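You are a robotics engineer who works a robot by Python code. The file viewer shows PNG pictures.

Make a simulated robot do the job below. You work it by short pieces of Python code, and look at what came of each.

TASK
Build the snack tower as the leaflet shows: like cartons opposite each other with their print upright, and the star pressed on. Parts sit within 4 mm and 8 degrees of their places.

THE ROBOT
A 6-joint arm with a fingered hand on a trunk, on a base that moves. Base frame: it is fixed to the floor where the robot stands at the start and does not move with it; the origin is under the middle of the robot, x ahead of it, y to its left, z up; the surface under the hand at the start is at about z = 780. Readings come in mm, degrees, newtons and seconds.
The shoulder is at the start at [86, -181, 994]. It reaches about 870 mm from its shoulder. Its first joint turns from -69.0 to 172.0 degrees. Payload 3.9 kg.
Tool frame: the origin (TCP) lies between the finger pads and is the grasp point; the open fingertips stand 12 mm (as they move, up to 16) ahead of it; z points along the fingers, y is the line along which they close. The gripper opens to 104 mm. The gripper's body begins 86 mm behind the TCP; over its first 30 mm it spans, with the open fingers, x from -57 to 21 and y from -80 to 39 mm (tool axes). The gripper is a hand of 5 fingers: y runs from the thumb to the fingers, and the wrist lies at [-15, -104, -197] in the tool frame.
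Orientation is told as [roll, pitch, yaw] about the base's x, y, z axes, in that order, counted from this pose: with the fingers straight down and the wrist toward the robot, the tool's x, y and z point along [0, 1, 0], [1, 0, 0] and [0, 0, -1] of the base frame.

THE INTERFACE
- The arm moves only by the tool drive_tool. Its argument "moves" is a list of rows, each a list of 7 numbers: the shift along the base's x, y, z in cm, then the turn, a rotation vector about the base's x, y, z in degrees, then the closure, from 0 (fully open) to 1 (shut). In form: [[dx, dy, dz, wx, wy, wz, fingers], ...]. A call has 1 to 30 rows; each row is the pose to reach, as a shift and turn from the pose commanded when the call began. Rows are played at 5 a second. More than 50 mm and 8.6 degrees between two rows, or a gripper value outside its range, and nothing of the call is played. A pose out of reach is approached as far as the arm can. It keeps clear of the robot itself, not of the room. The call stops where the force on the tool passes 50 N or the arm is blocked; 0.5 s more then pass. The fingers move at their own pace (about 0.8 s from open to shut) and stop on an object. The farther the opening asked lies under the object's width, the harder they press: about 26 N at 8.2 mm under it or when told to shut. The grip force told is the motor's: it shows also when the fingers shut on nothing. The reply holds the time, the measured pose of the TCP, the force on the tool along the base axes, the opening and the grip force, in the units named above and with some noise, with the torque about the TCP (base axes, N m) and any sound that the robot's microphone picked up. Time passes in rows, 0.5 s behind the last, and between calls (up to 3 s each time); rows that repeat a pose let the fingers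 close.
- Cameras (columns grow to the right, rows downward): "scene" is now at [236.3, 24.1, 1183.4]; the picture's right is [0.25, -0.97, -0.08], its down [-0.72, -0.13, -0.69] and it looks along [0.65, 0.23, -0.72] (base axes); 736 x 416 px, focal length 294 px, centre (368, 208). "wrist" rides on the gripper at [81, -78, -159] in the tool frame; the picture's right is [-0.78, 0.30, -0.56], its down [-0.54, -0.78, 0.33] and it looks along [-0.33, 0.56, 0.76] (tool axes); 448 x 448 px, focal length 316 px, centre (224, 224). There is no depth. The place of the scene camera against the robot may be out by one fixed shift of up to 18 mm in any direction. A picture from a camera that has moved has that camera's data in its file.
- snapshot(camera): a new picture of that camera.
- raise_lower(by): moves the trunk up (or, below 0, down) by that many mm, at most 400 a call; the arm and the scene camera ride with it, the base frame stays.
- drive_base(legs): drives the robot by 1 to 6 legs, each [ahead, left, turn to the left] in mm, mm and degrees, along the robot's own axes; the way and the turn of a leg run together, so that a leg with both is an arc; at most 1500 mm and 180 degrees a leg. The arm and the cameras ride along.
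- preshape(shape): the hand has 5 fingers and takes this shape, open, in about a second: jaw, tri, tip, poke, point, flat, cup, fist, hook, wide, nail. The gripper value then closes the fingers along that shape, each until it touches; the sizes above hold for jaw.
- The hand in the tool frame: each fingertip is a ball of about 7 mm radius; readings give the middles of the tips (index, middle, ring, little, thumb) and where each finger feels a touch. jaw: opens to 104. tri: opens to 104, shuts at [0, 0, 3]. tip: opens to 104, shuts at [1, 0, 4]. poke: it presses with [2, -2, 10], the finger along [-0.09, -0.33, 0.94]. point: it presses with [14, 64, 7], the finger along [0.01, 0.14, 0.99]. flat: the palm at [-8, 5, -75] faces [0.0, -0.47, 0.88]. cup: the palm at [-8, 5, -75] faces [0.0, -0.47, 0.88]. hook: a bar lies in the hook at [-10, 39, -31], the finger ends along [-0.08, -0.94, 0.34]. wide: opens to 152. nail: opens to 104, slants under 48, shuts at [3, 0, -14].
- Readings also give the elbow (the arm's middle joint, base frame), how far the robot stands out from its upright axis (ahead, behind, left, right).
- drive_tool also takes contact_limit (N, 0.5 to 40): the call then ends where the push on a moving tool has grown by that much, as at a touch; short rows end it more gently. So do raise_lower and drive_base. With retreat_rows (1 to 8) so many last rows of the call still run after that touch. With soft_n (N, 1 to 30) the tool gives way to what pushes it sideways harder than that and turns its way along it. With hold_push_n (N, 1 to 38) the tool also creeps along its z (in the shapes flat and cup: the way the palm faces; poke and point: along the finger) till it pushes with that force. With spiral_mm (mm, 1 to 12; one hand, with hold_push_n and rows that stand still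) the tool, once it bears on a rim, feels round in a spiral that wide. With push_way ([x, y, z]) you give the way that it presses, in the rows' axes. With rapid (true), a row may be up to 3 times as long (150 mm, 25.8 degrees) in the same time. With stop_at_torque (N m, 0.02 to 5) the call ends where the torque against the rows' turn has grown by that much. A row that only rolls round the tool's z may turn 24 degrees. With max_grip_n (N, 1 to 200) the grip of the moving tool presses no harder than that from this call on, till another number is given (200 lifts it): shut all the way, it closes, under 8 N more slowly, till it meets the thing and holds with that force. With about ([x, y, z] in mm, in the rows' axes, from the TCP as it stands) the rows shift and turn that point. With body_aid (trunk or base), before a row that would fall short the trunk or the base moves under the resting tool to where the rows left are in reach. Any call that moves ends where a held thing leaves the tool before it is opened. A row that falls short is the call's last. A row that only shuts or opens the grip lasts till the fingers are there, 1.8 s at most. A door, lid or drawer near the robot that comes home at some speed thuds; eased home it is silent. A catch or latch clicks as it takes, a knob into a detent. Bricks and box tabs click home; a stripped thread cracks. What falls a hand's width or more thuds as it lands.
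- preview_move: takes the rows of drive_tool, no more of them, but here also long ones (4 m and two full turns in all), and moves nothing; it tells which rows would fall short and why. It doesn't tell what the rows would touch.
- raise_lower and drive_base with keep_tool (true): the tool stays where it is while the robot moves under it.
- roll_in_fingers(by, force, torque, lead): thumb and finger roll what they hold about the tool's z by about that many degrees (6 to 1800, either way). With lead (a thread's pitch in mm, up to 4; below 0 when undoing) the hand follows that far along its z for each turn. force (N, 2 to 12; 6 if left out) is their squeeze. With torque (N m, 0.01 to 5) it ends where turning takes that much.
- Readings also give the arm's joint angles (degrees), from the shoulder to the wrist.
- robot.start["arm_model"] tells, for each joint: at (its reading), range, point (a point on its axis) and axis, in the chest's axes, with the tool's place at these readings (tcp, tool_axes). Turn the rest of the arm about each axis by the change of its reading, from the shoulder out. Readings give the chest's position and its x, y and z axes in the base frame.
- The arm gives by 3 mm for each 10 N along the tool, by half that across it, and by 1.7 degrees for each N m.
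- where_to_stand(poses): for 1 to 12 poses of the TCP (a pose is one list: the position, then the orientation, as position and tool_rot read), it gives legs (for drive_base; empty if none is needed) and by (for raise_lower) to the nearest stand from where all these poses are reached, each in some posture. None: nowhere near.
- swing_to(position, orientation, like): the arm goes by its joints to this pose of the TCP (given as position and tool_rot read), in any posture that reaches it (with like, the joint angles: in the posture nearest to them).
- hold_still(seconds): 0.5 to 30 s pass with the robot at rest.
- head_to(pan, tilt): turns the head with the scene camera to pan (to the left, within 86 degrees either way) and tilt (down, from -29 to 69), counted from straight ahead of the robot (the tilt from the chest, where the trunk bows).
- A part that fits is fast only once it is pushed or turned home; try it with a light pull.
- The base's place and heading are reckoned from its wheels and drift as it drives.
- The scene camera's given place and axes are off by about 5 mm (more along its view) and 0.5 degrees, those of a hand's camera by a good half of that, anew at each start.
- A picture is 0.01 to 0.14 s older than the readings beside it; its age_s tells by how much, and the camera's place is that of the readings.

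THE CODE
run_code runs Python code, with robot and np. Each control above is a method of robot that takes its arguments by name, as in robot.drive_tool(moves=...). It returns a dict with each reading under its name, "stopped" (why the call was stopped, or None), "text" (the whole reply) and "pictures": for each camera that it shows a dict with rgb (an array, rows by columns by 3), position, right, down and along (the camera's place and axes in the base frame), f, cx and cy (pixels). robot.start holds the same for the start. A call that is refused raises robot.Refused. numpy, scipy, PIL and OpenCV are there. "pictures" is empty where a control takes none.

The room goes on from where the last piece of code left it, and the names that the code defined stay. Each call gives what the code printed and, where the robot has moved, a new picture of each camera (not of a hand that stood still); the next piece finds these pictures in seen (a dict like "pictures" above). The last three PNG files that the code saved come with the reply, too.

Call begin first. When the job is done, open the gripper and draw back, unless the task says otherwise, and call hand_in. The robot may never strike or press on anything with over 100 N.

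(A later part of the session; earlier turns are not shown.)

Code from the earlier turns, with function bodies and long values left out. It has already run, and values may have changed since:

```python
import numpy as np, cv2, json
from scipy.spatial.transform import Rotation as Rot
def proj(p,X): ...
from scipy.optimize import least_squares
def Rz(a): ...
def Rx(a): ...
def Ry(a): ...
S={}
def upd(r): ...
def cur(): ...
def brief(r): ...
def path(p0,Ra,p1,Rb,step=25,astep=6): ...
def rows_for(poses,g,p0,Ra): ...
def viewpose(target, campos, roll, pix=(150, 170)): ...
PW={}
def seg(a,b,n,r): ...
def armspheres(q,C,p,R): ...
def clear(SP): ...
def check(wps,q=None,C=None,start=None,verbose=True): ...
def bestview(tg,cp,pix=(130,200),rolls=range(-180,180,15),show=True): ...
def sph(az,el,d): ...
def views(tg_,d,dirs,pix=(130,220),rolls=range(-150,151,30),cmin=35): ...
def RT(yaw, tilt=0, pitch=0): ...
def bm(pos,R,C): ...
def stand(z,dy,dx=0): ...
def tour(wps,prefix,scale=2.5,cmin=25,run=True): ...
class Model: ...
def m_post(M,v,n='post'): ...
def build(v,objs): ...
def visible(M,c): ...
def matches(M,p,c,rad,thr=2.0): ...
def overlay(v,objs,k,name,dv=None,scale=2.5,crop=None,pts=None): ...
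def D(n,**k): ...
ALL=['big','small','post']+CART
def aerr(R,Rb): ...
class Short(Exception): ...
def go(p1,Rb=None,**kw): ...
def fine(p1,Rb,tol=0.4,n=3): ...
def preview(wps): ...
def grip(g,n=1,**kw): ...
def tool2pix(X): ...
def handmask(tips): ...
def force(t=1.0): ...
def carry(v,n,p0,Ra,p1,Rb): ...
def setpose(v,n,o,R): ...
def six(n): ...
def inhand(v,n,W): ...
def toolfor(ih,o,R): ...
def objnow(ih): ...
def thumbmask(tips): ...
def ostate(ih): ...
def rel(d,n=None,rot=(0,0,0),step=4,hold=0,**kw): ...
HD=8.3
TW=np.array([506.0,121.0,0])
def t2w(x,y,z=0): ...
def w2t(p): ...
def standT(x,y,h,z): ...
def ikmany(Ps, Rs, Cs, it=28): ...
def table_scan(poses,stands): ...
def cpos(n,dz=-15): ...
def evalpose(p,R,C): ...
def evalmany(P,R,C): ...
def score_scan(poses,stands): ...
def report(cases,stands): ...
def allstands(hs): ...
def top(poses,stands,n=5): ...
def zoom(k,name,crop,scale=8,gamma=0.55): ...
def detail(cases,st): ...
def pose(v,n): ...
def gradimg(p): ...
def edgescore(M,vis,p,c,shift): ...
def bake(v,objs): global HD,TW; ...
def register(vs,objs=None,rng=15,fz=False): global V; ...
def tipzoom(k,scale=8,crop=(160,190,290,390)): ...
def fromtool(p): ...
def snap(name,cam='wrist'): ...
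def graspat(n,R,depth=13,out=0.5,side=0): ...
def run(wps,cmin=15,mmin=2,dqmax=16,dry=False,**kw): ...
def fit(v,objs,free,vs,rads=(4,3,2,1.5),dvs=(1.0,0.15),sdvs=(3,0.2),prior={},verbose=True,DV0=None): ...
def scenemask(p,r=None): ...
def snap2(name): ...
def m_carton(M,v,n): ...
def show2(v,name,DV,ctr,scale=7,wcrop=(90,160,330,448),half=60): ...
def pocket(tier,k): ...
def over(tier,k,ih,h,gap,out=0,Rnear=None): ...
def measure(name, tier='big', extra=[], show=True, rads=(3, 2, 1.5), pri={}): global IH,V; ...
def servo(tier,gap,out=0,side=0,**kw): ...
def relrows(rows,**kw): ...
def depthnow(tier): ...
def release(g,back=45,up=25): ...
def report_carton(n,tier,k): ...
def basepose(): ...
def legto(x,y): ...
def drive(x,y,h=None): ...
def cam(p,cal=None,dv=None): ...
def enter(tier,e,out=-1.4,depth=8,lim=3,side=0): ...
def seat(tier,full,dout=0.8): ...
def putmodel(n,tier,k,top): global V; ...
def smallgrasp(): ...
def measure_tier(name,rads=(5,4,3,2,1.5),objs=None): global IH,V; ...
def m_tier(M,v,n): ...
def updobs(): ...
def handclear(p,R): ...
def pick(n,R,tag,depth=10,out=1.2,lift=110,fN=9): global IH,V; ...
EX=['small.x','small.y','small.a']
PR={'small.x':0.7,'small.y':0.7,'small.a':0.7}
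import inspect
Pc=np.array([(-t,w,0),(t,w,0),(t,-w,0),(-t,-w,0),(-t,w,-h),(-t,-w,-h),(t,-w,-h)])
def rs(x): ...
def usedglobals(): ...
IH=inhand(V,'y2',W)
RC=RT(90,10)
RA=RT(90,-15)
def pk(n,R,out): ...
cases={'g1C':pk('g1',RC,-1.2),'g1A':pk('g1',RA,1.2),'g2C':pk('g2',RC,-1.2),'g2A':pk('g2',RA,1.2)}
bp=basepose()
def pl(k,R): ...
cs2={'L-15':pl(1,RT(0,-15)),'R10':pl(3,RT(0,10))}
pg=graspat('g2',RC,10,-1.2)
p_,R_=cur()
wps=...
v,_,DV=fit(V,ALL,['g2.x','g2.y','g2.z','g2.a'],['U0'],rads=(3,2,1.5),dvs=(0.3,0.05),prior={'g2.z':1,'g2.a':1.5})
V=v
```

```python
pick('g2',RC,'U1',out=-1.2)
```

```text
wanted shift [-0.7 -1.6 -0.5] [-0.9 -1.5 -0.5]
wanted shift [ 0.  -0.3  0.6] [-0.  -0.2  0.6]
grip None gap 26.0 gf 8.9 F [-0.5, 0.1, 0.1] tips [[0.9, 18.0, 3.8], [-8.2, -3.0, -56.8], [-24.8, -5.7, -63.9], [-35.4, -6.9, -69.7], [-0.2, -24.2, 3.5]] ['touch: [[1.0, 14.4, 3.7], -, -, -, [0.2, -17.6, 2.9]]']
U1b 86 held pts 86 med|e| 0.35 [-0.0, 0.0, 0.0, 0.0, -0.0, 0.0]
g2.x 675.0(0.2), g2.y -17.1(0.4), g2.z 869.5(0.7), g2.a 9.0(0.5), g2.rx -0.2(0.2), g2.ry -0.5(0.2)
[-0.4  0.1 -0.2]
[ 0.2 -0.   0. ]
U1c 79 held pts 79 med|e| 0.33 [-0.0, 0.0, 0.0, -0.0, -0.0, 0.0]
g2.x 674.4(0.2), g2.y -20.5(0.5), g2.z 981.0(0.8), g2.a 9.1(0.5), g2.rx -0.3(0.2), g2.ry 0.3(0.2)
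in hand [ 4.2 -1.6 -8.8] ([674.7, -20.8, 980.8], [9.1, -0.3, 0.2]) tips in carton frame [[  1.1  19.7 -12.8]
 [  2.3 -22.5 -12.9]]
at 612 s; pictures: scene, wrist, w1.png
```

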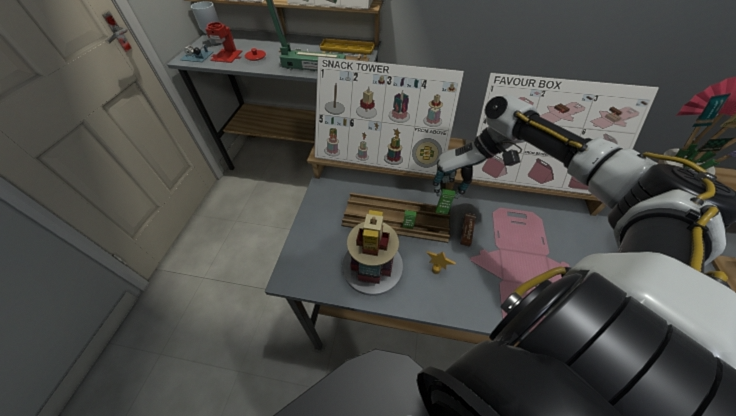

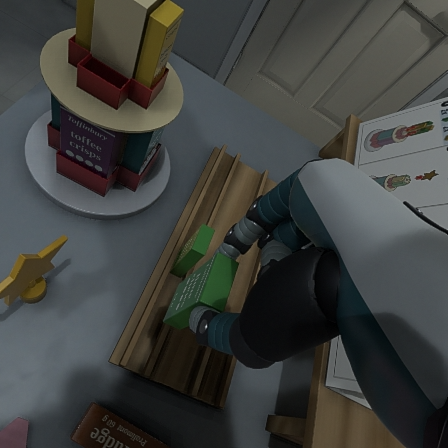

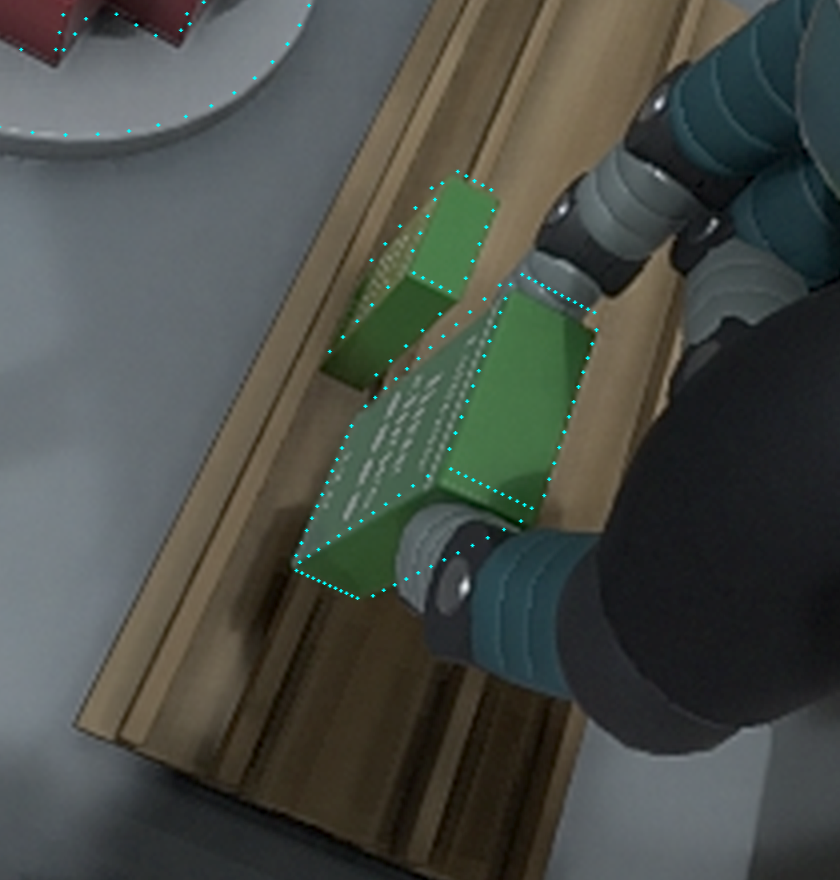

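```python
def cornerfit(n,view,uv_,Pc_):
    global V,IH
    W_=PW[view];c_=cam(W_);o_,Ro_=pose(V,n)
    def rs_(x):
        R_=Ro_@Rot.from_rotvec(np.radians(x[3:])).as_matrix();return (proj(c_,o_+x[:3]+Pc_@R_.T)-uv_).ravel()
    s_=least_squares(rs_,np.zeros(6));print(s_.x,s_.fun)
    v_=setpose(V,n,o_+s_.x[:3],Ro_@Rot.from_rotvec(np.radians(s_.x[3:])).as_matrix())
    v_,_,_=fit(v_,[n],six(n),[view],rads=(1.5,1.5),dvs=None,prior={n+'.ry':1.5,n+'.rx':2,n+'.z':2})
    IH=inhand(v_,n,W_);V=v_;tp_=np.array(W_['tips'])[[0,4]]
    print(IH[0],ostate(IH),((tp_-IH[0])@IH[1]).ravel())
    overlay(v_,[n],view,'w1.png',scale=7,crop=(150,230,260,345))
PCS=Pc.copy()
cornerfit('g2','U1c',np.array([(514,291),(597,331),(540,528),(441,482),(355,422),(297,570),(360,600)])/4+[90,180],PCS)
```

```text
[ 2.2  0.6 -5.8  0.9  0.7  0.7] [-0.1 -0.3 -0.1  0.5 -0.8 -0.4  0.9  0.2  0.2 -0.7 -0.9  0.2  0.9  0.5]
U1c 93 held pts 93 med|e| 0.12 [-0.0, 0.0, 0.0, -0.0, -0.0, 0.0]
g2.x 676.1(0.2), g2.y -20.9(0.4), g2.z 976.8(0.8), g2.a 9.2(0.3), g2.rx 1.0(0.2), g2.ry 1.0(0.2)
[ 1.9 -2.2 -5. ] ([676.5, -21.2, 976.7], [9.2, 1.0, 1.0]) [ -0.4  20.1  -9.2   0.8 -22.1  -8.3]
at 612 s; pictures: w1.png
```

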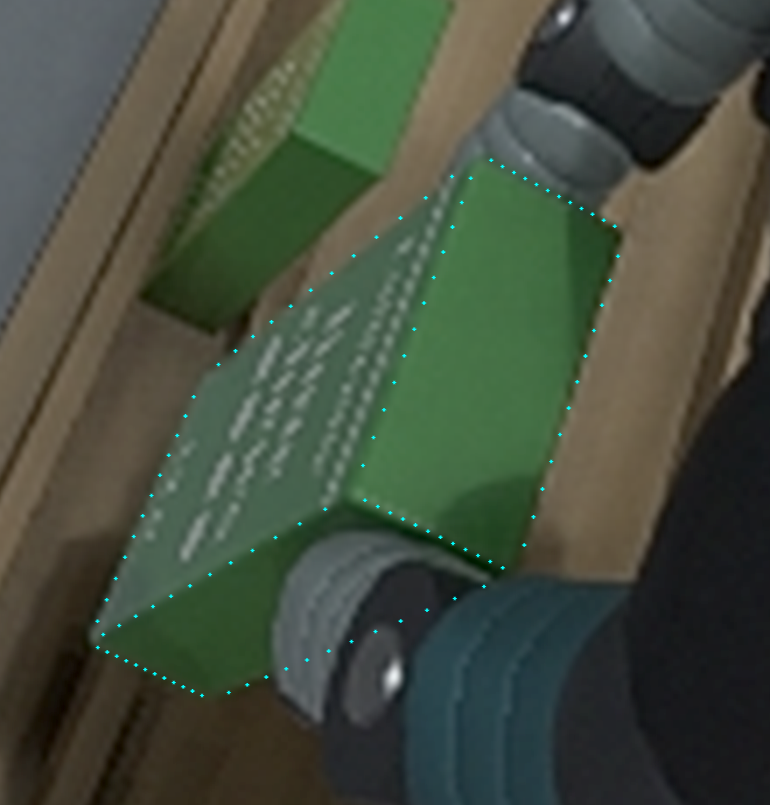

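```python
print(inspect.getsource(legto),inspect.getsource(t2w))
p_,R_=cur()
for tgt,Rr in [(np.r_[p_[:2],1130],RT(80,10)),(np.r_[p_[:2]+[-30,-40],1130],RT(70,10)),(np.r_[p_[:2]+[0,0],1130],RT(60,10))]:
    try: run([(tgt,Rr)],dry=True)
    except Short as ex: print('no')
```

```text
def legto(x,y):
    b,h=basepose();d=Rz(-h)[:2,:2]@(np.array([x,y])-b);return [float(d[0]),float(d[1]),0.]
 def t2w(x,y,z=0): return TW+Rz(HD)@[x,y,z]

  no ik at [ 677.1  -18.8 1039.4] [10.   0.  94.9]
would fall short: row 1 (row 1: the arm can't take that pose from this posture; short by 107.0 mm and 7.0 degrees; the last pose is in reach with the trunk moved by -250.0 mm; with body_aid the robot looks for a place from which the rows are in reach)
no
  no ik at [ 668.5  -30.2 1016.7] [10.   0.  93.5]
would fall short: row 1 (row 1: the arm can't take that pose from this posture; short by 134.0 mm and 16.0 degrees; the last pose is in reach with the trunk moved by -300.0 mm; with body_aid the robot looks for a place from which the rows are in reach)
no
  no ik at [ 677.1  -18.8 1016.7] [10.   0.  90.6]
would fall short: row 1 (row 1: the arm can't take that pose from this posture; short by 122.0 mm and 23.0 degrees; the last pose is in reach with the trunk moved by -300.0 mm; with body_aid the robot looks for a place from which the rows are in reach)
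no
at 612 s; pictures: scene, wrist
```

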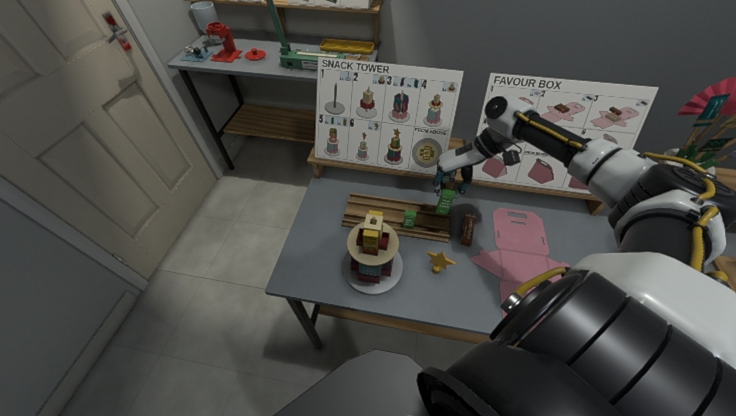

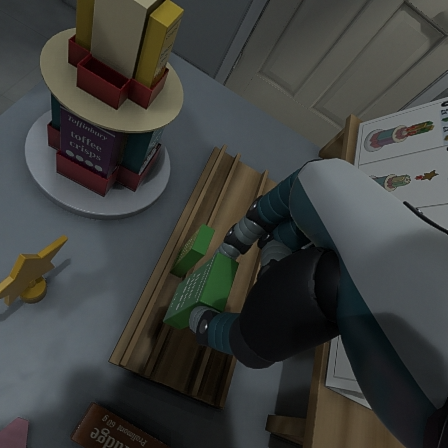

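```python
p_,R_=cur();print(w2t(p_))
for xt,yt,z,yw in [(140,-20,1130,70),(140,0,1130,50),(160,0,1130,45),(160,40,1130,45),(180,-20,1130,46),(130,40,1140,46),(130,80,1140,46)]:
    w1=(t2w(150,-60,1000),RT(80,10));w2=(t2w(xt,yt,z),RT(yw,10))
    res_=check([w1,w2],verbose=False)
    print(xt,yt,z,yw,None if res_ is None else [(np.round(x[0]).tolist(),round(x[1]),round(x[2]),round(x[3]),round(x[4])) for x in res_])
```

```text
[ 143.9 -165.6  971.4]
140 -20 1130 70 [([11.0, 58.0, 0.0, 90.0, 86.0, -75.0, -32.0], 40, 6, 177, 113), ([19.0, 64.0, 0.0, 104.0, 83.0, -80.0, -5.0], 35, 5, 203, 126)]
140 0 1130 50 [([11.0, 58.0, 0.0, 90.0, 86.0, -75.0, -32.0], 40, 6, 177, 113), ([16.0, 60.0, 0.0, 113.0, 65.0, -78.0, 21.0], 31, 9, 199, 126)]
160 0 1130 45 [([11.0, 58.0, 0.0, 90.0, 86.0, -75.0, -32.0], 40, 6, 177, 113), ([20.0, 56.0, 0.0, 110.0, 60.0, -82.0, 22.0], 33, 10, 201, 130)]
160 40 1130 45 [([11.0, 58.0, 0.0, 90.0, 86.0, -75.0, -32.0], 40, 6, 177, 113), ([28.0, 42.0, 0.0, 106.0, 49.0, -92.0, 17.0], 23, 9, 175, 126)]
180 -20 1130 46 [([11.0, 58.0, 0.0, 90.0, 86.0, -75.0, -32.0], 40, 6, 177, 113), ([19.0, 60.0, 0.0, 105.0, 65.0, -78.0, 17.0], 37, 9, 205, 133)]
130 40 1140 46 [([11.0, 58.0, 0.0, 90.0, 86.0, -75.0, -32.0], 40, 6, 177, 113), ([25.0, 44.0, 0.0, 113.0, 51.0, -93.0, 22.0], 22, 9, 187, 117)]
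130 80 1140 46 [([11.0, 58.0, 0.0, 90.0, 86.0, -75.0, -32.0], 40, 6, 177, 113), ([32.0, 32.0, 0.0, 109.0, 40.0, -100.0, 17.0], 15, 9, 134, 113)]
at 612 s; pictures: none, as the robot has not moved
```

```python
run([(t2w(150,-60,1000),RT(80,10)),(t2w(180,-20,1140),RT(46,10))])
drive(None,None,0)
print(w2t(cur()[0]))
drive(-495,390)
print(w2t(cur()[0]),S['r']['finger_gap'])
```

```text
[ 666.   86. 1000.] [10.  0. 89.] q [ 11.  58.   0.  90.  86. -75. -32.] marg 40 dq 6 arm leaflet 177 hand big 113
   [ 690.  131. 1140.] [10.  0. 55.] q [ 21.  60.   0. 105.  65. -80.  18.] marg 35 dq 9 arm post 206 hand big 134
at [ 687.5  130.8 1140.4] [10.1 -0.1 54.8] [ 19.  62.   0. 107.  66. -78.  20.] gap 25.4
None (array([-472.6,  -61.6]), np.float64(-1.078447484251262)) [527.0, 313.0, 286.0, 553.0] [593.1, -377.2, 1140.5]
[   4.4 -506.3 1140.5]
None (array([-498.7,  384.9]), np.float64(-1.578447484251262)) [527.0, 316.0, 297.0, 555.0] [498.5, 56.2, 1138.7]
[ -20.7  -63.4 1138.7] 25.3
at 621 s; pictures: scene, wrist
```

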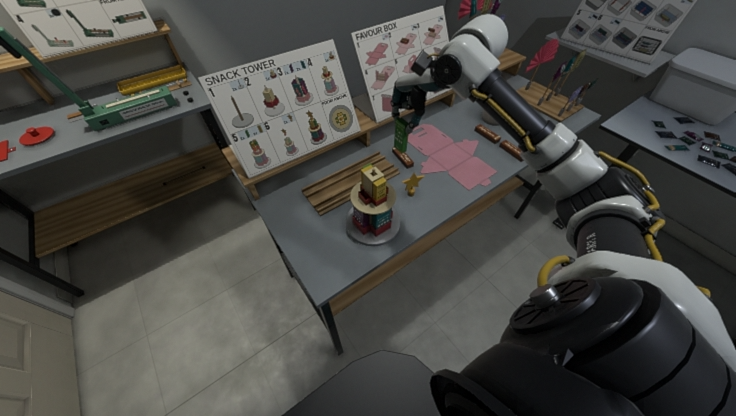

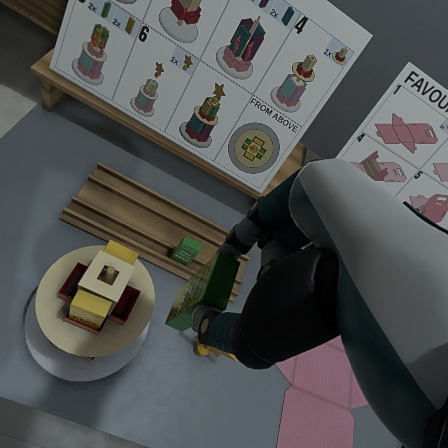

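```python
W=snap('U2');V=setpose(V,'g2',W['tp']+W['tR']@IH[0],W['tR']@IH[1])
DV=register(['U2'],rng=20)
W=snap('U2b');DV=register(['U2b'],rng=3)
V=setpose(V,'g2',W['tp']+W['tR']@IH[0],W['tR']@IH[1])
overlay(V,ALL,'U2b','w.png',DV['U2b'],scale=3.5,crop=(0,180,280,448));print(basepose(),TW,HD)
```

```text
coarse (np.float64(2090.0926073200126), np.float64(-0.5), np.float64(-2.0))
U2 295 held pts 0 med|e| 0.19 [-0.1, 0.1, 0.19, 0.05, -0.05, 0.02]
W.x -0.9(0.8), W.y -2.2(0.8), W.a -0.6(0.1)
coarse (np.float64(2168.6103203654707), np.float64(0.0), np.float64(0.0))
U2b 291 held pts 0 med|e| 0.19 [-0.12, 0.12, 0.23, 0.01, -0.04, 0.02]
W.x 0.0(0.8), W.y 0.1(0.8), W.a -0.0(0.1)
(array([-501.8,  381.4]), np.float64(-0.957575532519602)) [508.  120.1   0. ] 8.457575532519602
at 622 s; pictures: scene, wrist, w.png
```

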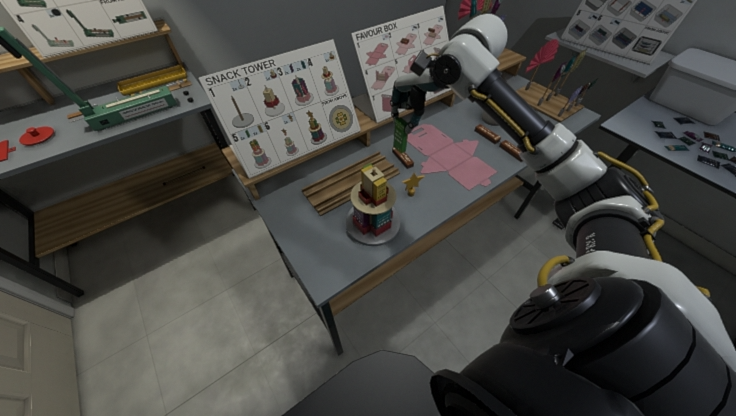

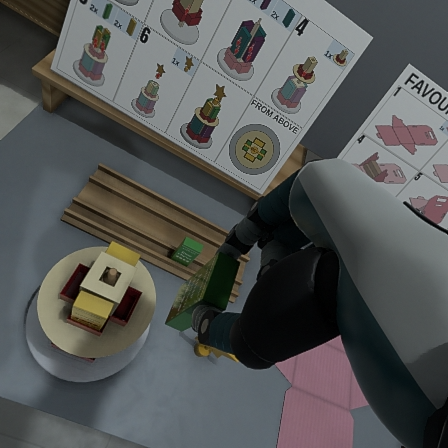

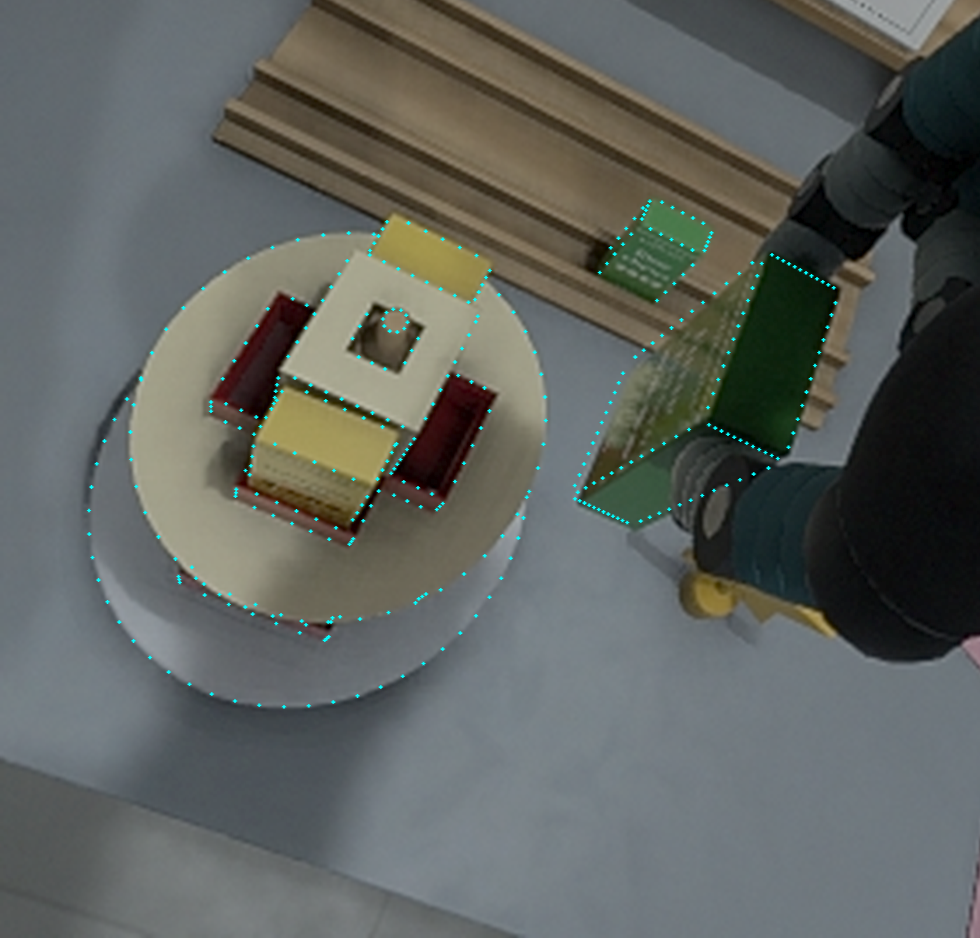

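```python
S['k']=3
ph,Rh=over('small',3,IH,77.3,20,out=7,Rnear=RT(0,10));Rk=pocket('small',3)[1]
pf,Rf=over('small',3,IH,77.3,-22,out=0,Rnear=RT(0,10))
wps=[(ph+Rk[:,0]*30+[0,0,30],Rh),(ph+Rk[:,0]*12,Rh),(ph,Rh)]
run(wps+[(pf,Rf)],dry=True,cmin=-5)
run(wps[:2],cmin=10,step=15)
run(wps[2:],cmin=10,step=6,contact_limit=4)
e=measure('U3','small',extra=EX,pri=PR)
```

```text
[ 519.   56. 1064.] [9. 1. 8.] q [ 20.  49.   0.  97.  55. -78.   9.] marg 36 dq 5 arm post 172 hand post 64
   [ 516.   74. 1034.] [9. 1. 8.] q [ 18.  45.   0.  98.  51. -77.   9.] marg 38 dq 2 arm post 139 hand small 34
   [ 515.   85. 1034.] [9. 1. 8.] q [ 18.  43.   0. 100.  49. -78.  10.] marg 37 dq 2 arm post 134 hand post 27
   [514.  92. 992.] [9. 1. 8.] q [ 15.  39.   0.  97.  45. -74.   8.] marg 39 dq 2 arm post 95 hand small 7
   [ 519.   56. 1064.] [9. 1. 8.] q [ 20.  49.   0.  97.  55. -78.   9.] marg 36 dq 5 arm post 172 hand post 64
   [ 516.   74. 1034.] [9. 1. 8.] q [ 18.  45.   0.  98.  51. -77.   9.] marg 38 dq 2 arm post 139 hand small 34
at [ 515.5   73.9 1033.3] [9.  1.2 8. ] [ 17.  46.   0.  99.  51. -76.  10.] gap 25.3
   [ 515.   85. 1034.] [9. 1. 8.] q [ 18.  43.   0. 100.  49. -78.  10.] marg 37 dq 2 arm post 134 hand post 27
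at [ 515.3   85.1 1034.7] [8.9 0.8 7.8] [ 17.  44.   0. 101.  49. -77.  11.] gap 25.3
U3 345 held pts 82 med|e| 0.22 [-0.0, 0.0, 0.0, 0.02, 0.01, -0.0]
U3s 384 held pts 49 med|e| 0.29 [0.01, -0.46, 0.68, -0.09, 0.06, -0.06]
g2.x 513.4(0.4), g2.y 85.1(0.2), g2.z 1040.7(0.6), g2.a -81.6(0.4), g2.rx -1.0(0.2), g2.ry 1.2(0.2), W.x 0.4(0.2), W.y -0.3(0.2), W.z -0.4(0.3), W.a -0.2(0.1), small.x 507.6(0.1), small.y 120.4(0.1), small.a 7.9(0.2)
bottom in pocket frame (out,side,up) [ 6.3 -0.6 21.9] yaw,rx,ry [ 0.8 -1.   1.2]
at 626 s; pictures: scene, wrist, o.png
```

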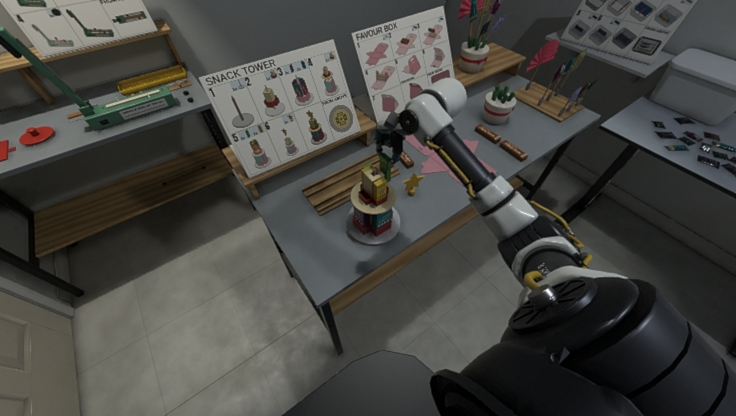

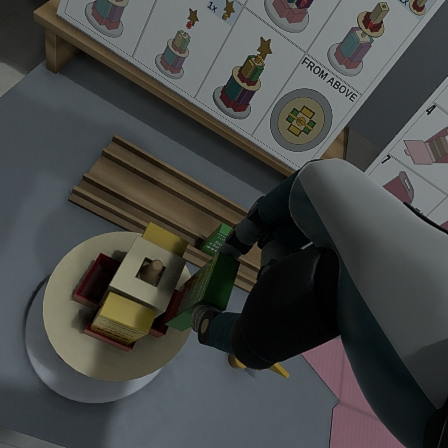

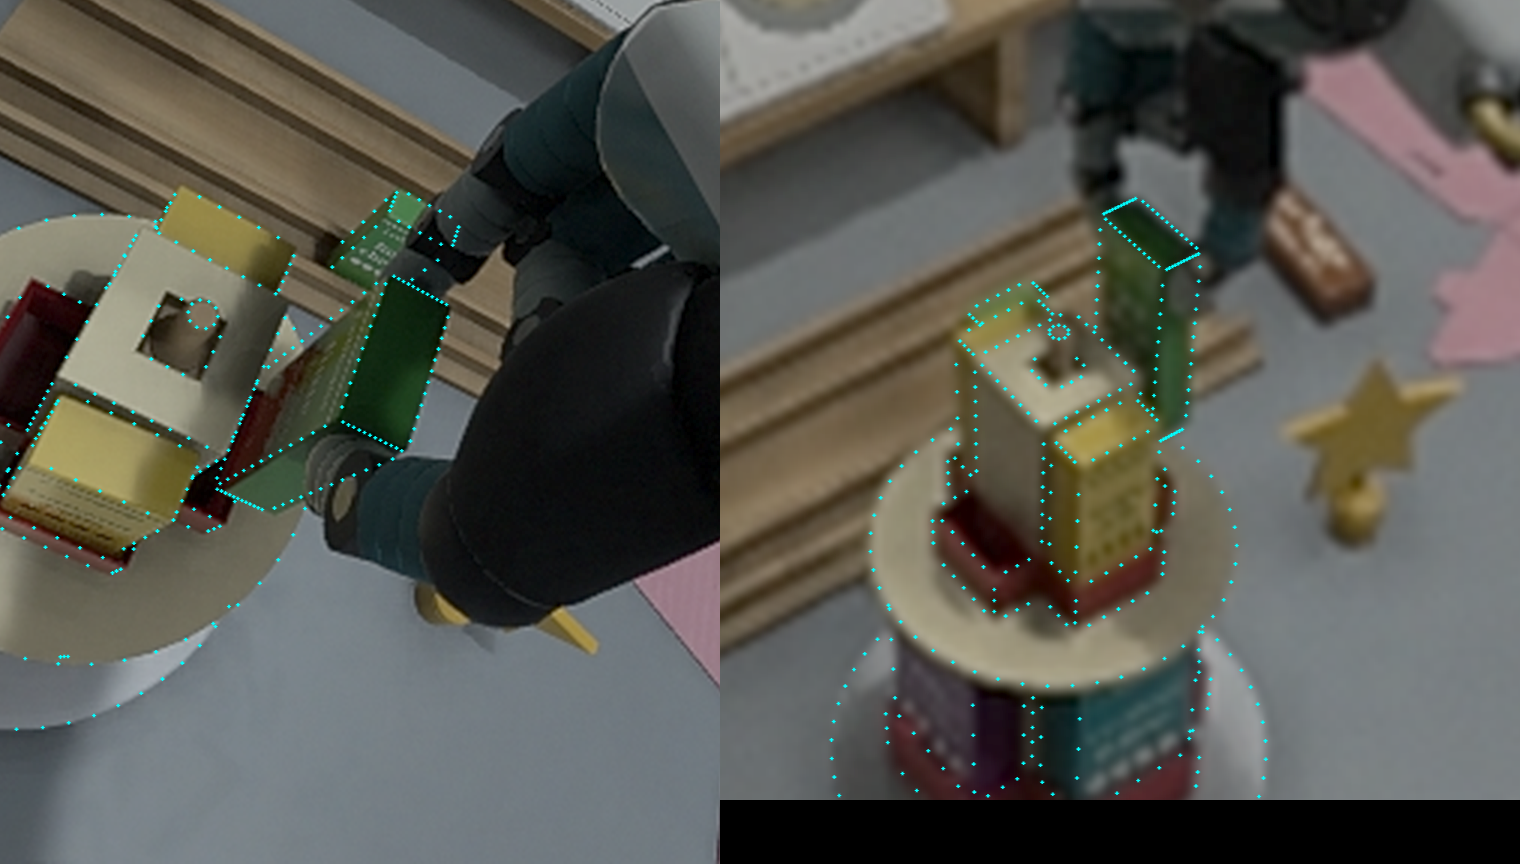

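```python
servo('small',5,out=0.3)
e=measure('U4','small',extra=EX,pri=PR)
```

```text
moved [ -1.6   7.3 -16.9] None F [ 0.1 -0.  -0. ]
U4 337 held pts 63 med|e| 0.23 [-0.0, 0.0, -0.0, 0.01, 0.02, -0.0]
U4s 366 held pts 36 med|e| 0.26 [0.15, -0.52, -0.28, -0.07, 0.03, -0.02]
g2.x 512.8(0.3), g2.y 93.0(0.2), g2.z 1022.9(0.6), g2.a -82.9(0.5), g2.rx -0.6(0.2), g2.ry -1.2(0.5), W.x 0.4(0.2), W.y 0.4(0.2), W.z 0.4(0.2), W.a 0.0(0.1), small.x 507.9(0.1), small.y 120.2(0.1), small.a 7.8(0.2)
bottom in pocket frame (out,side,up) [ 2.  -0.1  3.7] yaw,rx,ry [-0.7 -0.6 -1.2]
at 629 s; pictures: scene, wrist, o.png
```

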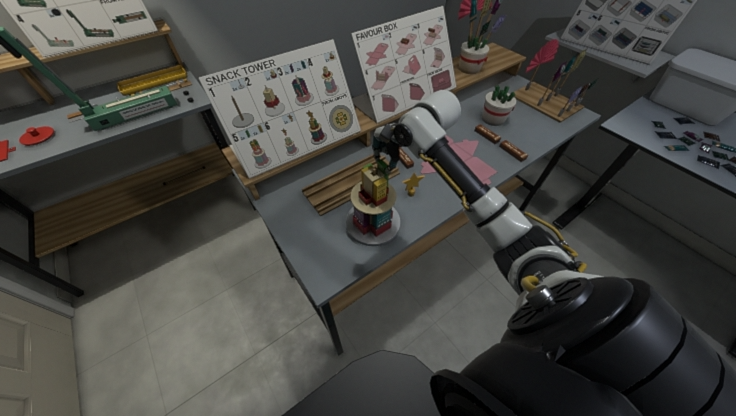

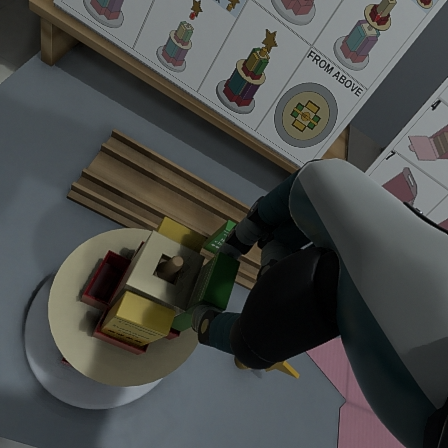

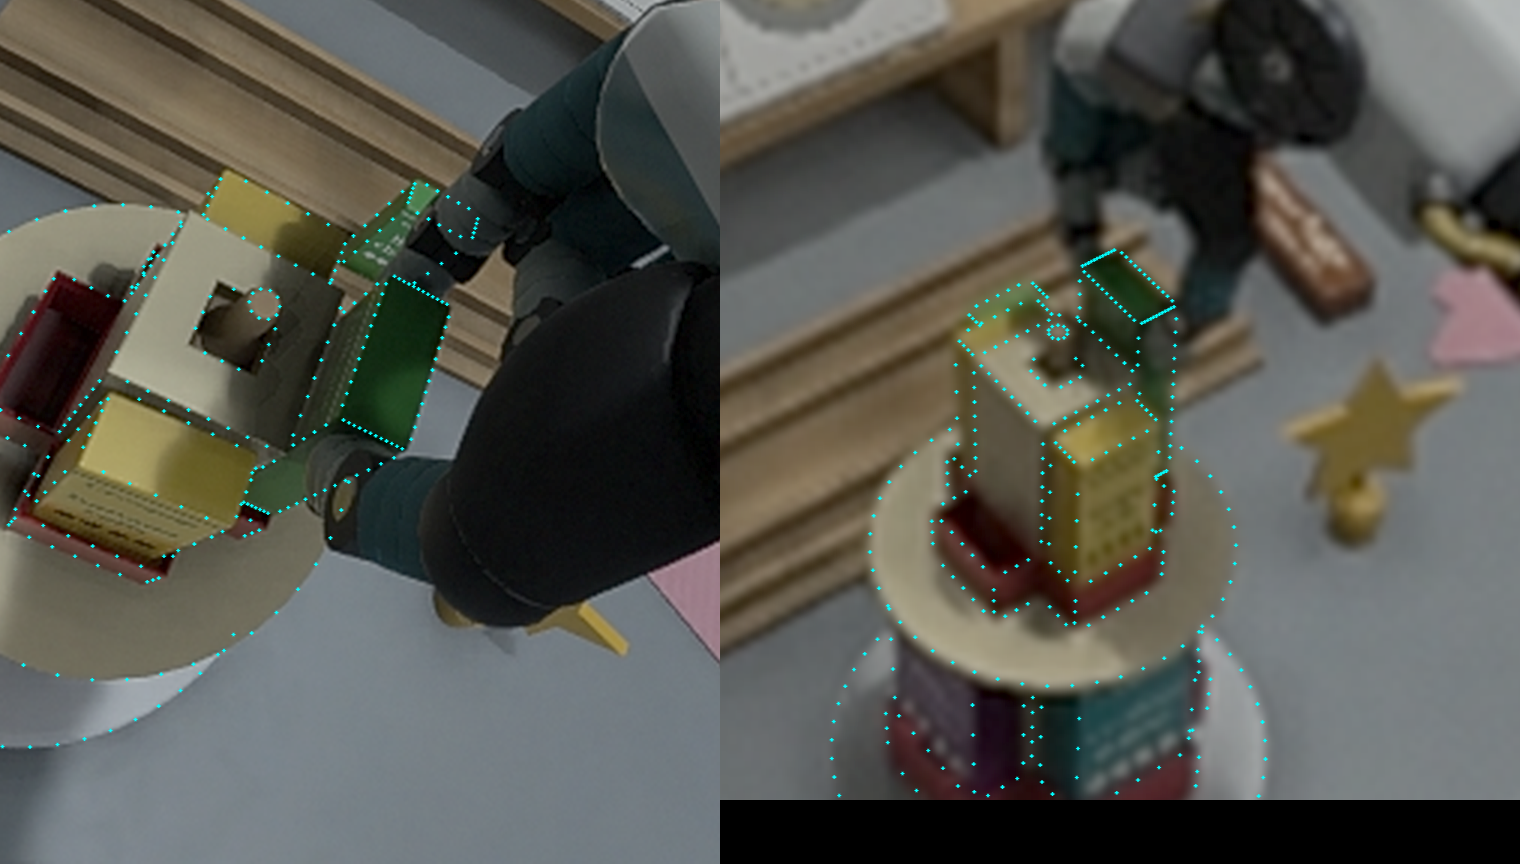

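```python
servo('small',4,out=0.0)
e=measure('U5','small',extra=EX,pri=PR)
```

```text
moved [-0.7  0.4  0.3] None F [-0.3 -0.1  0.2]
U5 341 held pts 69 med|e| 0.24 [0.0, -0.0, -0.0, 0.01, 0.02, 0.0]
U5s 362 held pts 33 med|e| 0.28 [0.74, -0.35, -0.22, -0.09, 0.01, -0.03]
g2.x 511.9(0.3), g2.y 92.7(0.2), g2.z 1022.3(0.6), g2.a -81.9(0.4), g2.rx 0.0(0.2), g2.ry -0.6(0.4), W.x -0.4(0.2), W.y -0.1(0.2), W.z -0.4(0.2), W.a 0.1(0.1), small.x 508.3(0.1), small.y 120.5(0.1), small.a 7.9(0.2)
bottom in pocket frame (out,side,up) [1.3 0.2 3.5] yaw,rx,ry [ 0.1  0.  -0.6]
at 631 s; pictures: scene, wrist, o.png
```

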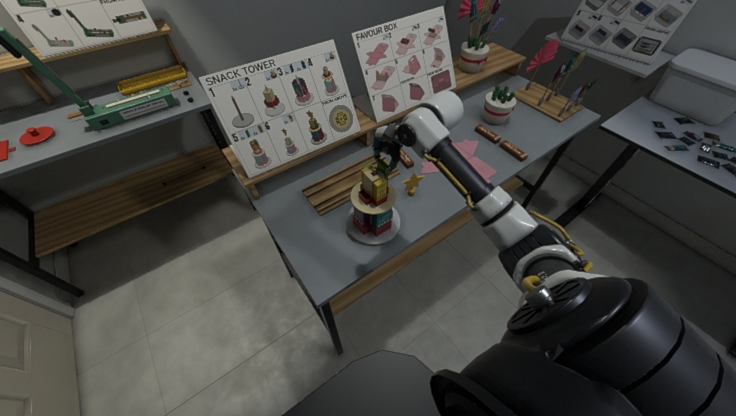

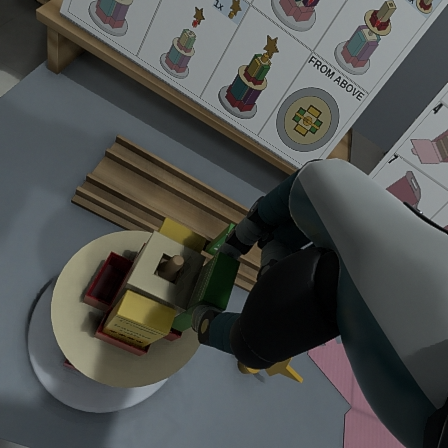

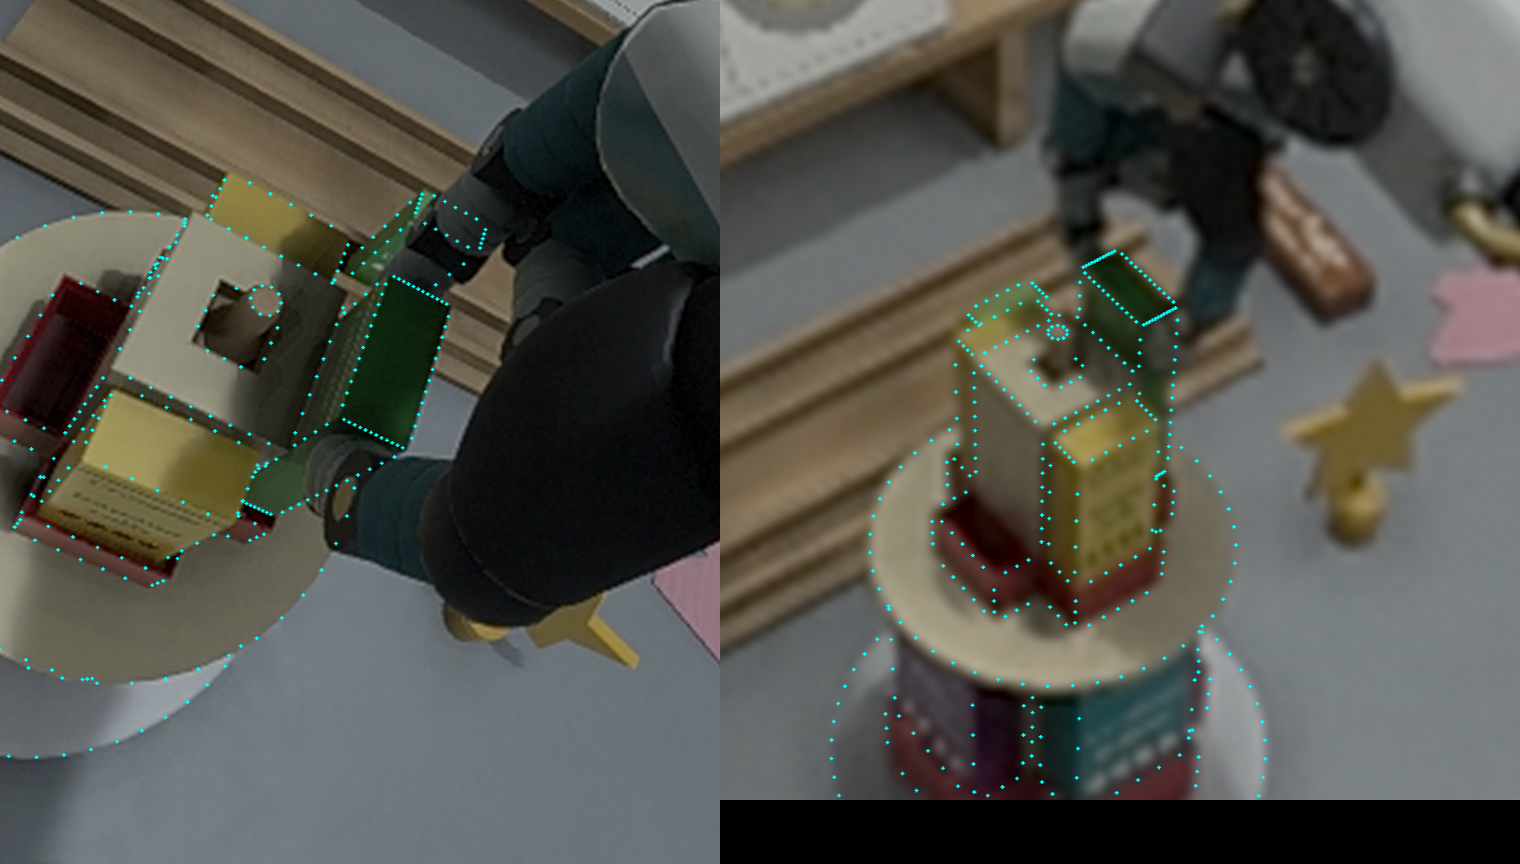

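```python
r=enter('small',e,out=-0.6,depth=6,lim=2.5)
e=measure('U6','small',extra=EX,pri=PR)
```

```text
enter None [-0.4 -1.4  0.1] [-0.01, 0.0, -0.01] [ 0.4  0.4 -6.1]
U6 325 held pts 53 med|e| 0.25 [-0.0, -0.0, -0.0, 0.02, 0.02, -0.0]
U6s 355 held pts 26 med|e| 0.29 [1.06, 0.06, 0.51, -0.07, 0.02, 0.0]
g2.x 511.9(0.4), g2.y 93.4(0.2), g2.z 1011.9(0.7), g2.a -81.8(0.5), g2.rx 0.0(0.5), g2.ry -0.8(0.6), W.x 0.0(0.2), W.y -0.4(0.2), W.z -0.4(0.2), W.a -0.0(0.1), small.x 508.0(0.1), small.y 120.5(0.1), small.a 8.2(0.2)
bottom in pocket frame (out,side,up) [ 0.6  0.1 -6.5] yaw,rx,ry [ 0.1  0.  -0.8]
at 633 s; pictures: scene, wrist, o.png
```

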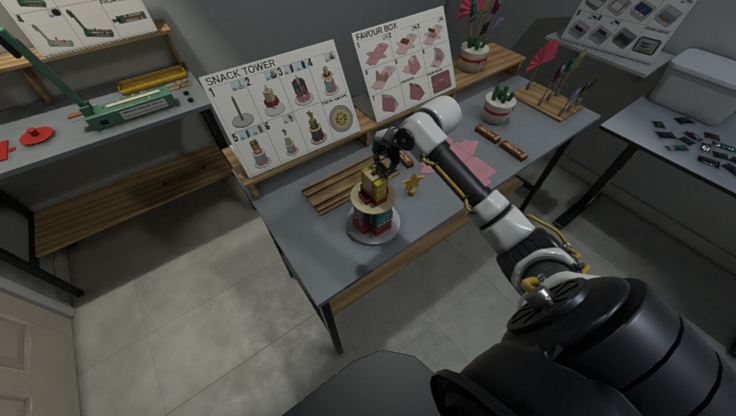

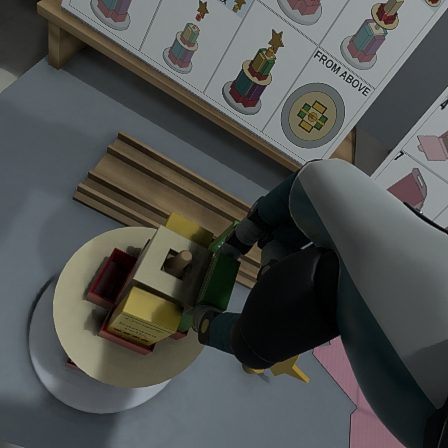

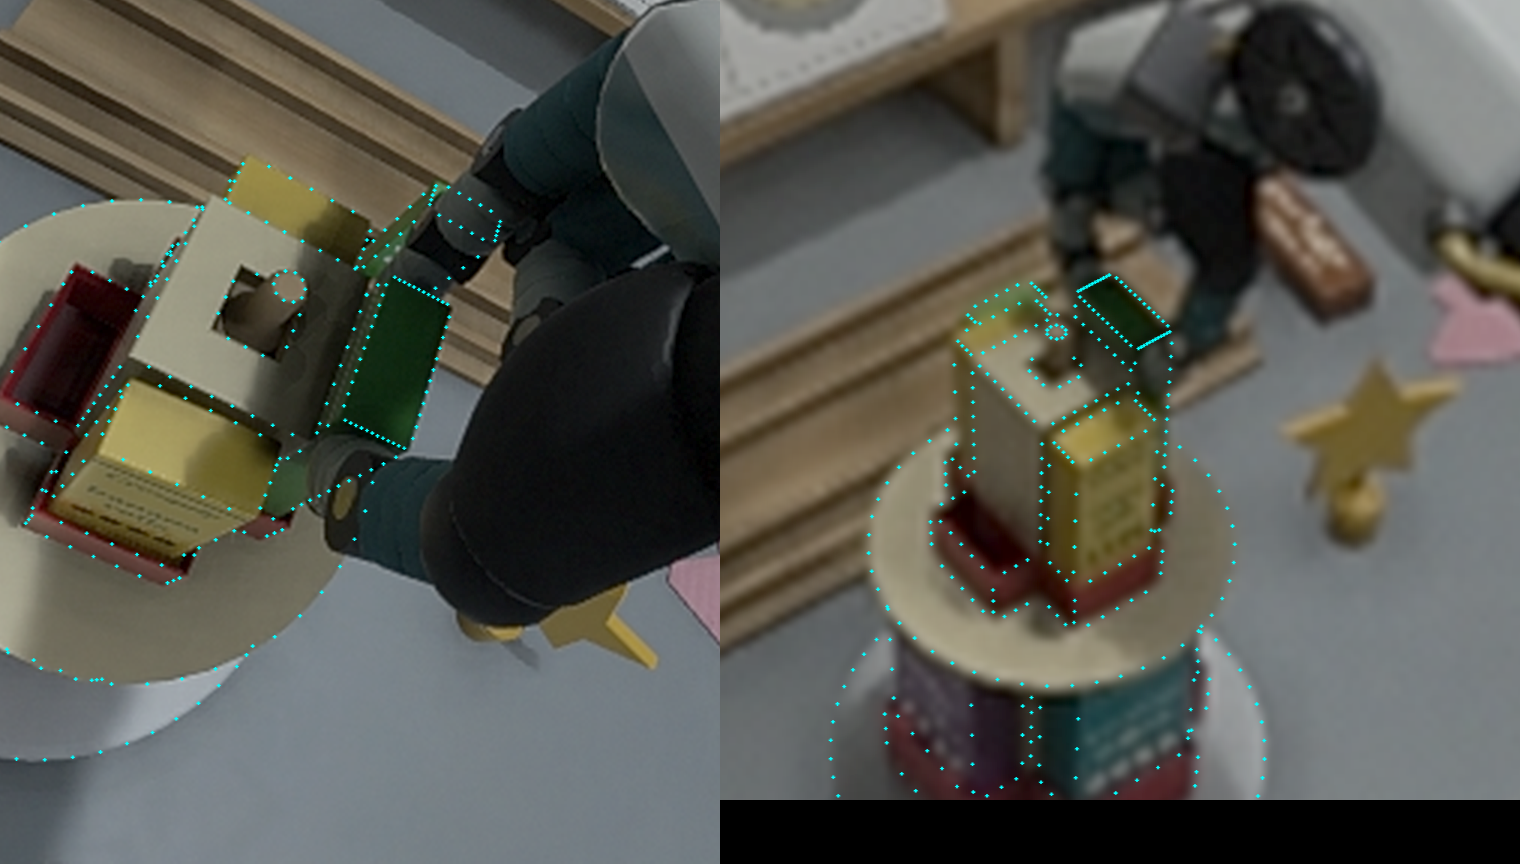

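```python
d,F=seat('small',22,dout=0.7)
e=measure('U7','small',extra=EX,pri=PR)
```

```text
seat None [ 0.6 -0.8  2. ] [  0.4   0.4 -25. ]
U7 302 held pts 34 med|e| 0.27 [-0.0, -0.0, -0.0, 0.01, 0.01, 0.0]
U7s 326 held pts 18 med|e| 0.28 [1.19, 0.02, 0.7, -0.06, -0.0, -0.02]
g2.x 512.6(0.4), g2.y 93.0(0.3), g2.z 993.4(0.7), g2.a -81.9(0.6), g2.rx -0.0(0.5), g2.ry -1.3(1.3), W.x 0.3(0.2), W.y 0.1(0.2), W.z -0.2(0.2), W.a -0.0(0.1), small.x 507.9(0.1), small.y 119.9(0.1), small.a 7.7(0.2)
bottom in pocket frame (out,side,up) [  1.6   0.7 -24.8] yaw,rx,ry [ 0.5 -0.  -1.3]
at 636 s; pictures: scene, wrist, o.png
```

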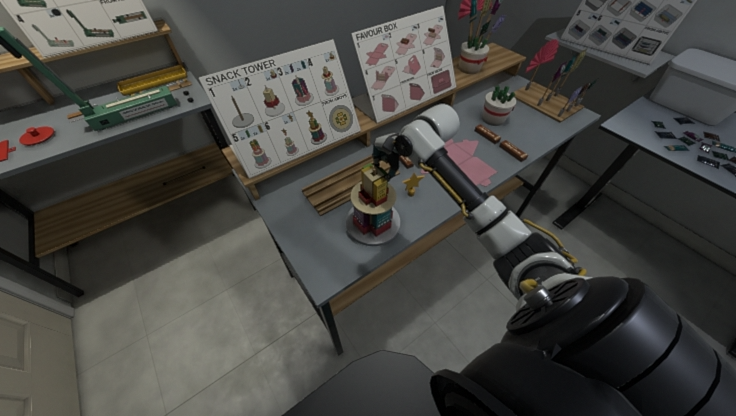

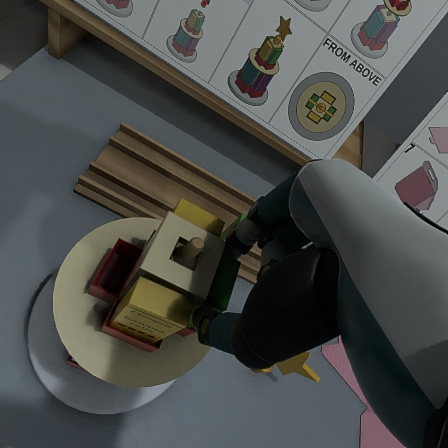

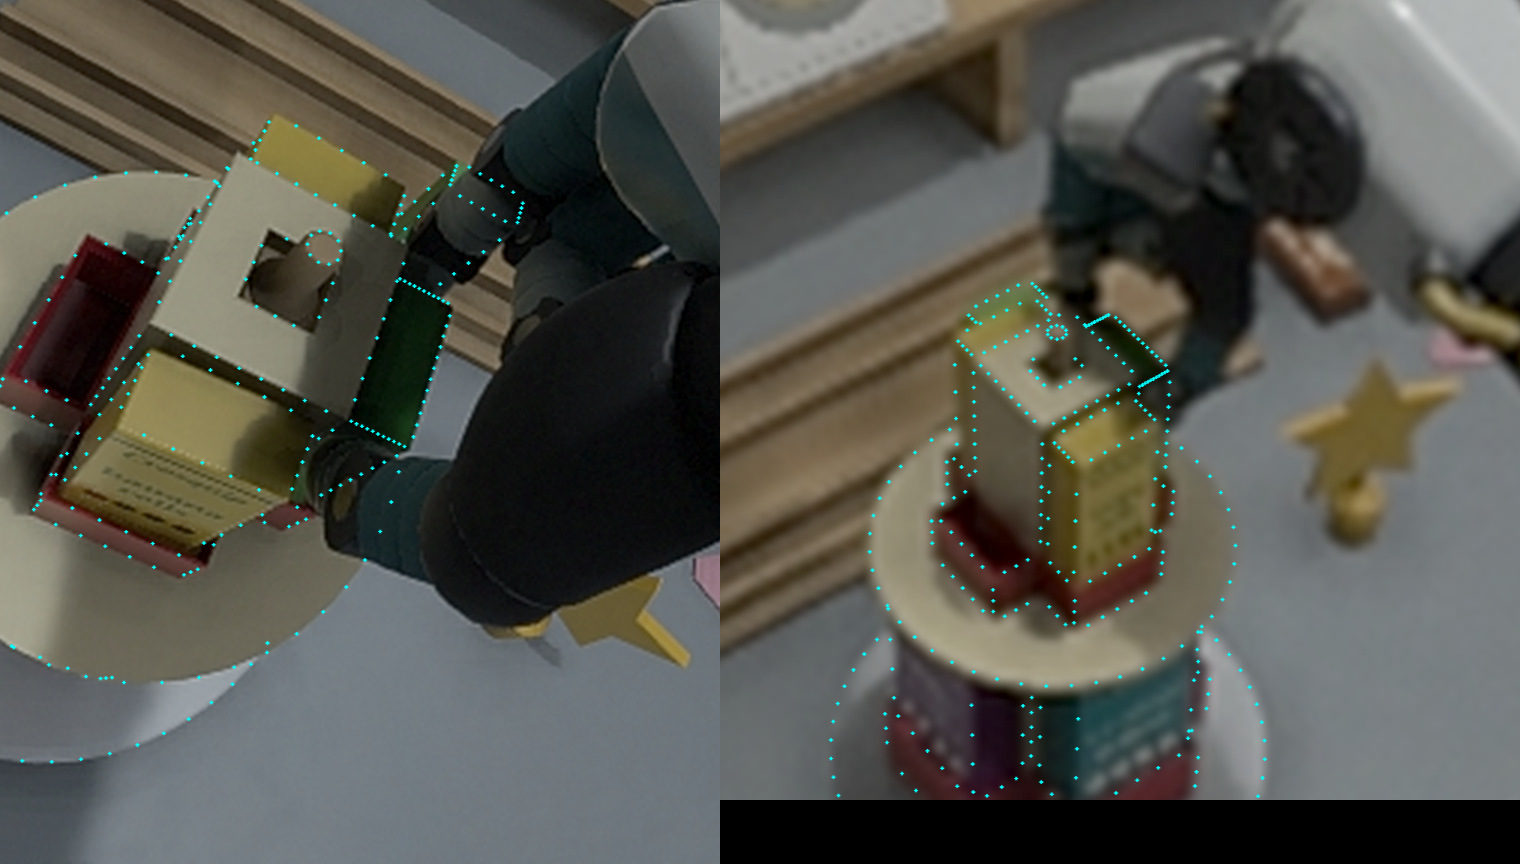

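```python
release(0.57,back=40,up=15)
putmodel('g2','small',3,55)
W,sc=snap2('U8');DV=register(['U8'],rng=3)
v,_,DV=fit(V,ALL,six('g2'),['U8','U8s'],rads=(3,2,1.5),dvs=(0.3,0.05),prior={'g2.rx':1,'g2.ry':1,'g2.z':3});V=v
report_carton('g2','small',3)
show2(V,'U8',DV,pocket('small',3)[0]+[0,0,30],half=50,scale=8)
```

```text
grip None gap 44.5 gf 0.0 F [0.4, 0.2, 0.0] tips [[-0.3, 28.4, 4.4], [-8.8, -3.9, -46.5], [-24.8, -7.6, -56.1], [-35.3, -7.7, -62.8], [0.4, -29.9, 2.7]] []
go: None p [ 512.3   87.4 1042.8] err [-1.1  0.6  0.2] rot [ 8.8 -0.8  7.8] aerr [0. 0. 0.] F [0.1, -0.1, -0.1] gap 44.5 0.0 q [ 15.  46.   0. 104.  50. -75.  14.]
coarse (np.float64(2132.0975102967564), np.float64(0.0), np.float64(0.0))
U8 298 held pts 0 med|e| 0.27 [-0.05, 0.05, 0.09, 0.03, -0.03, 0.03]
W.x 0.0(0.8), W.y 0.9(0.7), W.a 0.0(0.1)
U8 297 held pts 0 med|e| 0.27 [-0.13, -0.02, 0.09, 0.02, -0.02, 0.02]
U8s 350 held pts 0 med|e| 0.27 [-0.11, 0.35, 1.66, -0.07, 0.03, -0.03]
g2.x 512.7(0.6), g2.y 93.6(0.3), g2.z 993.8(1.3), g2.a -82.5(1.3), g2.rx -0.3(0.8), g2.ry -0.0(0.7)
g2 top (out,side,up from rim) [ 0.2  0.8 52.8] yaw,rx,ry [-0.2 -0.3 -0. ]
at 641 s; pictures: scene, wrist, o.png
```

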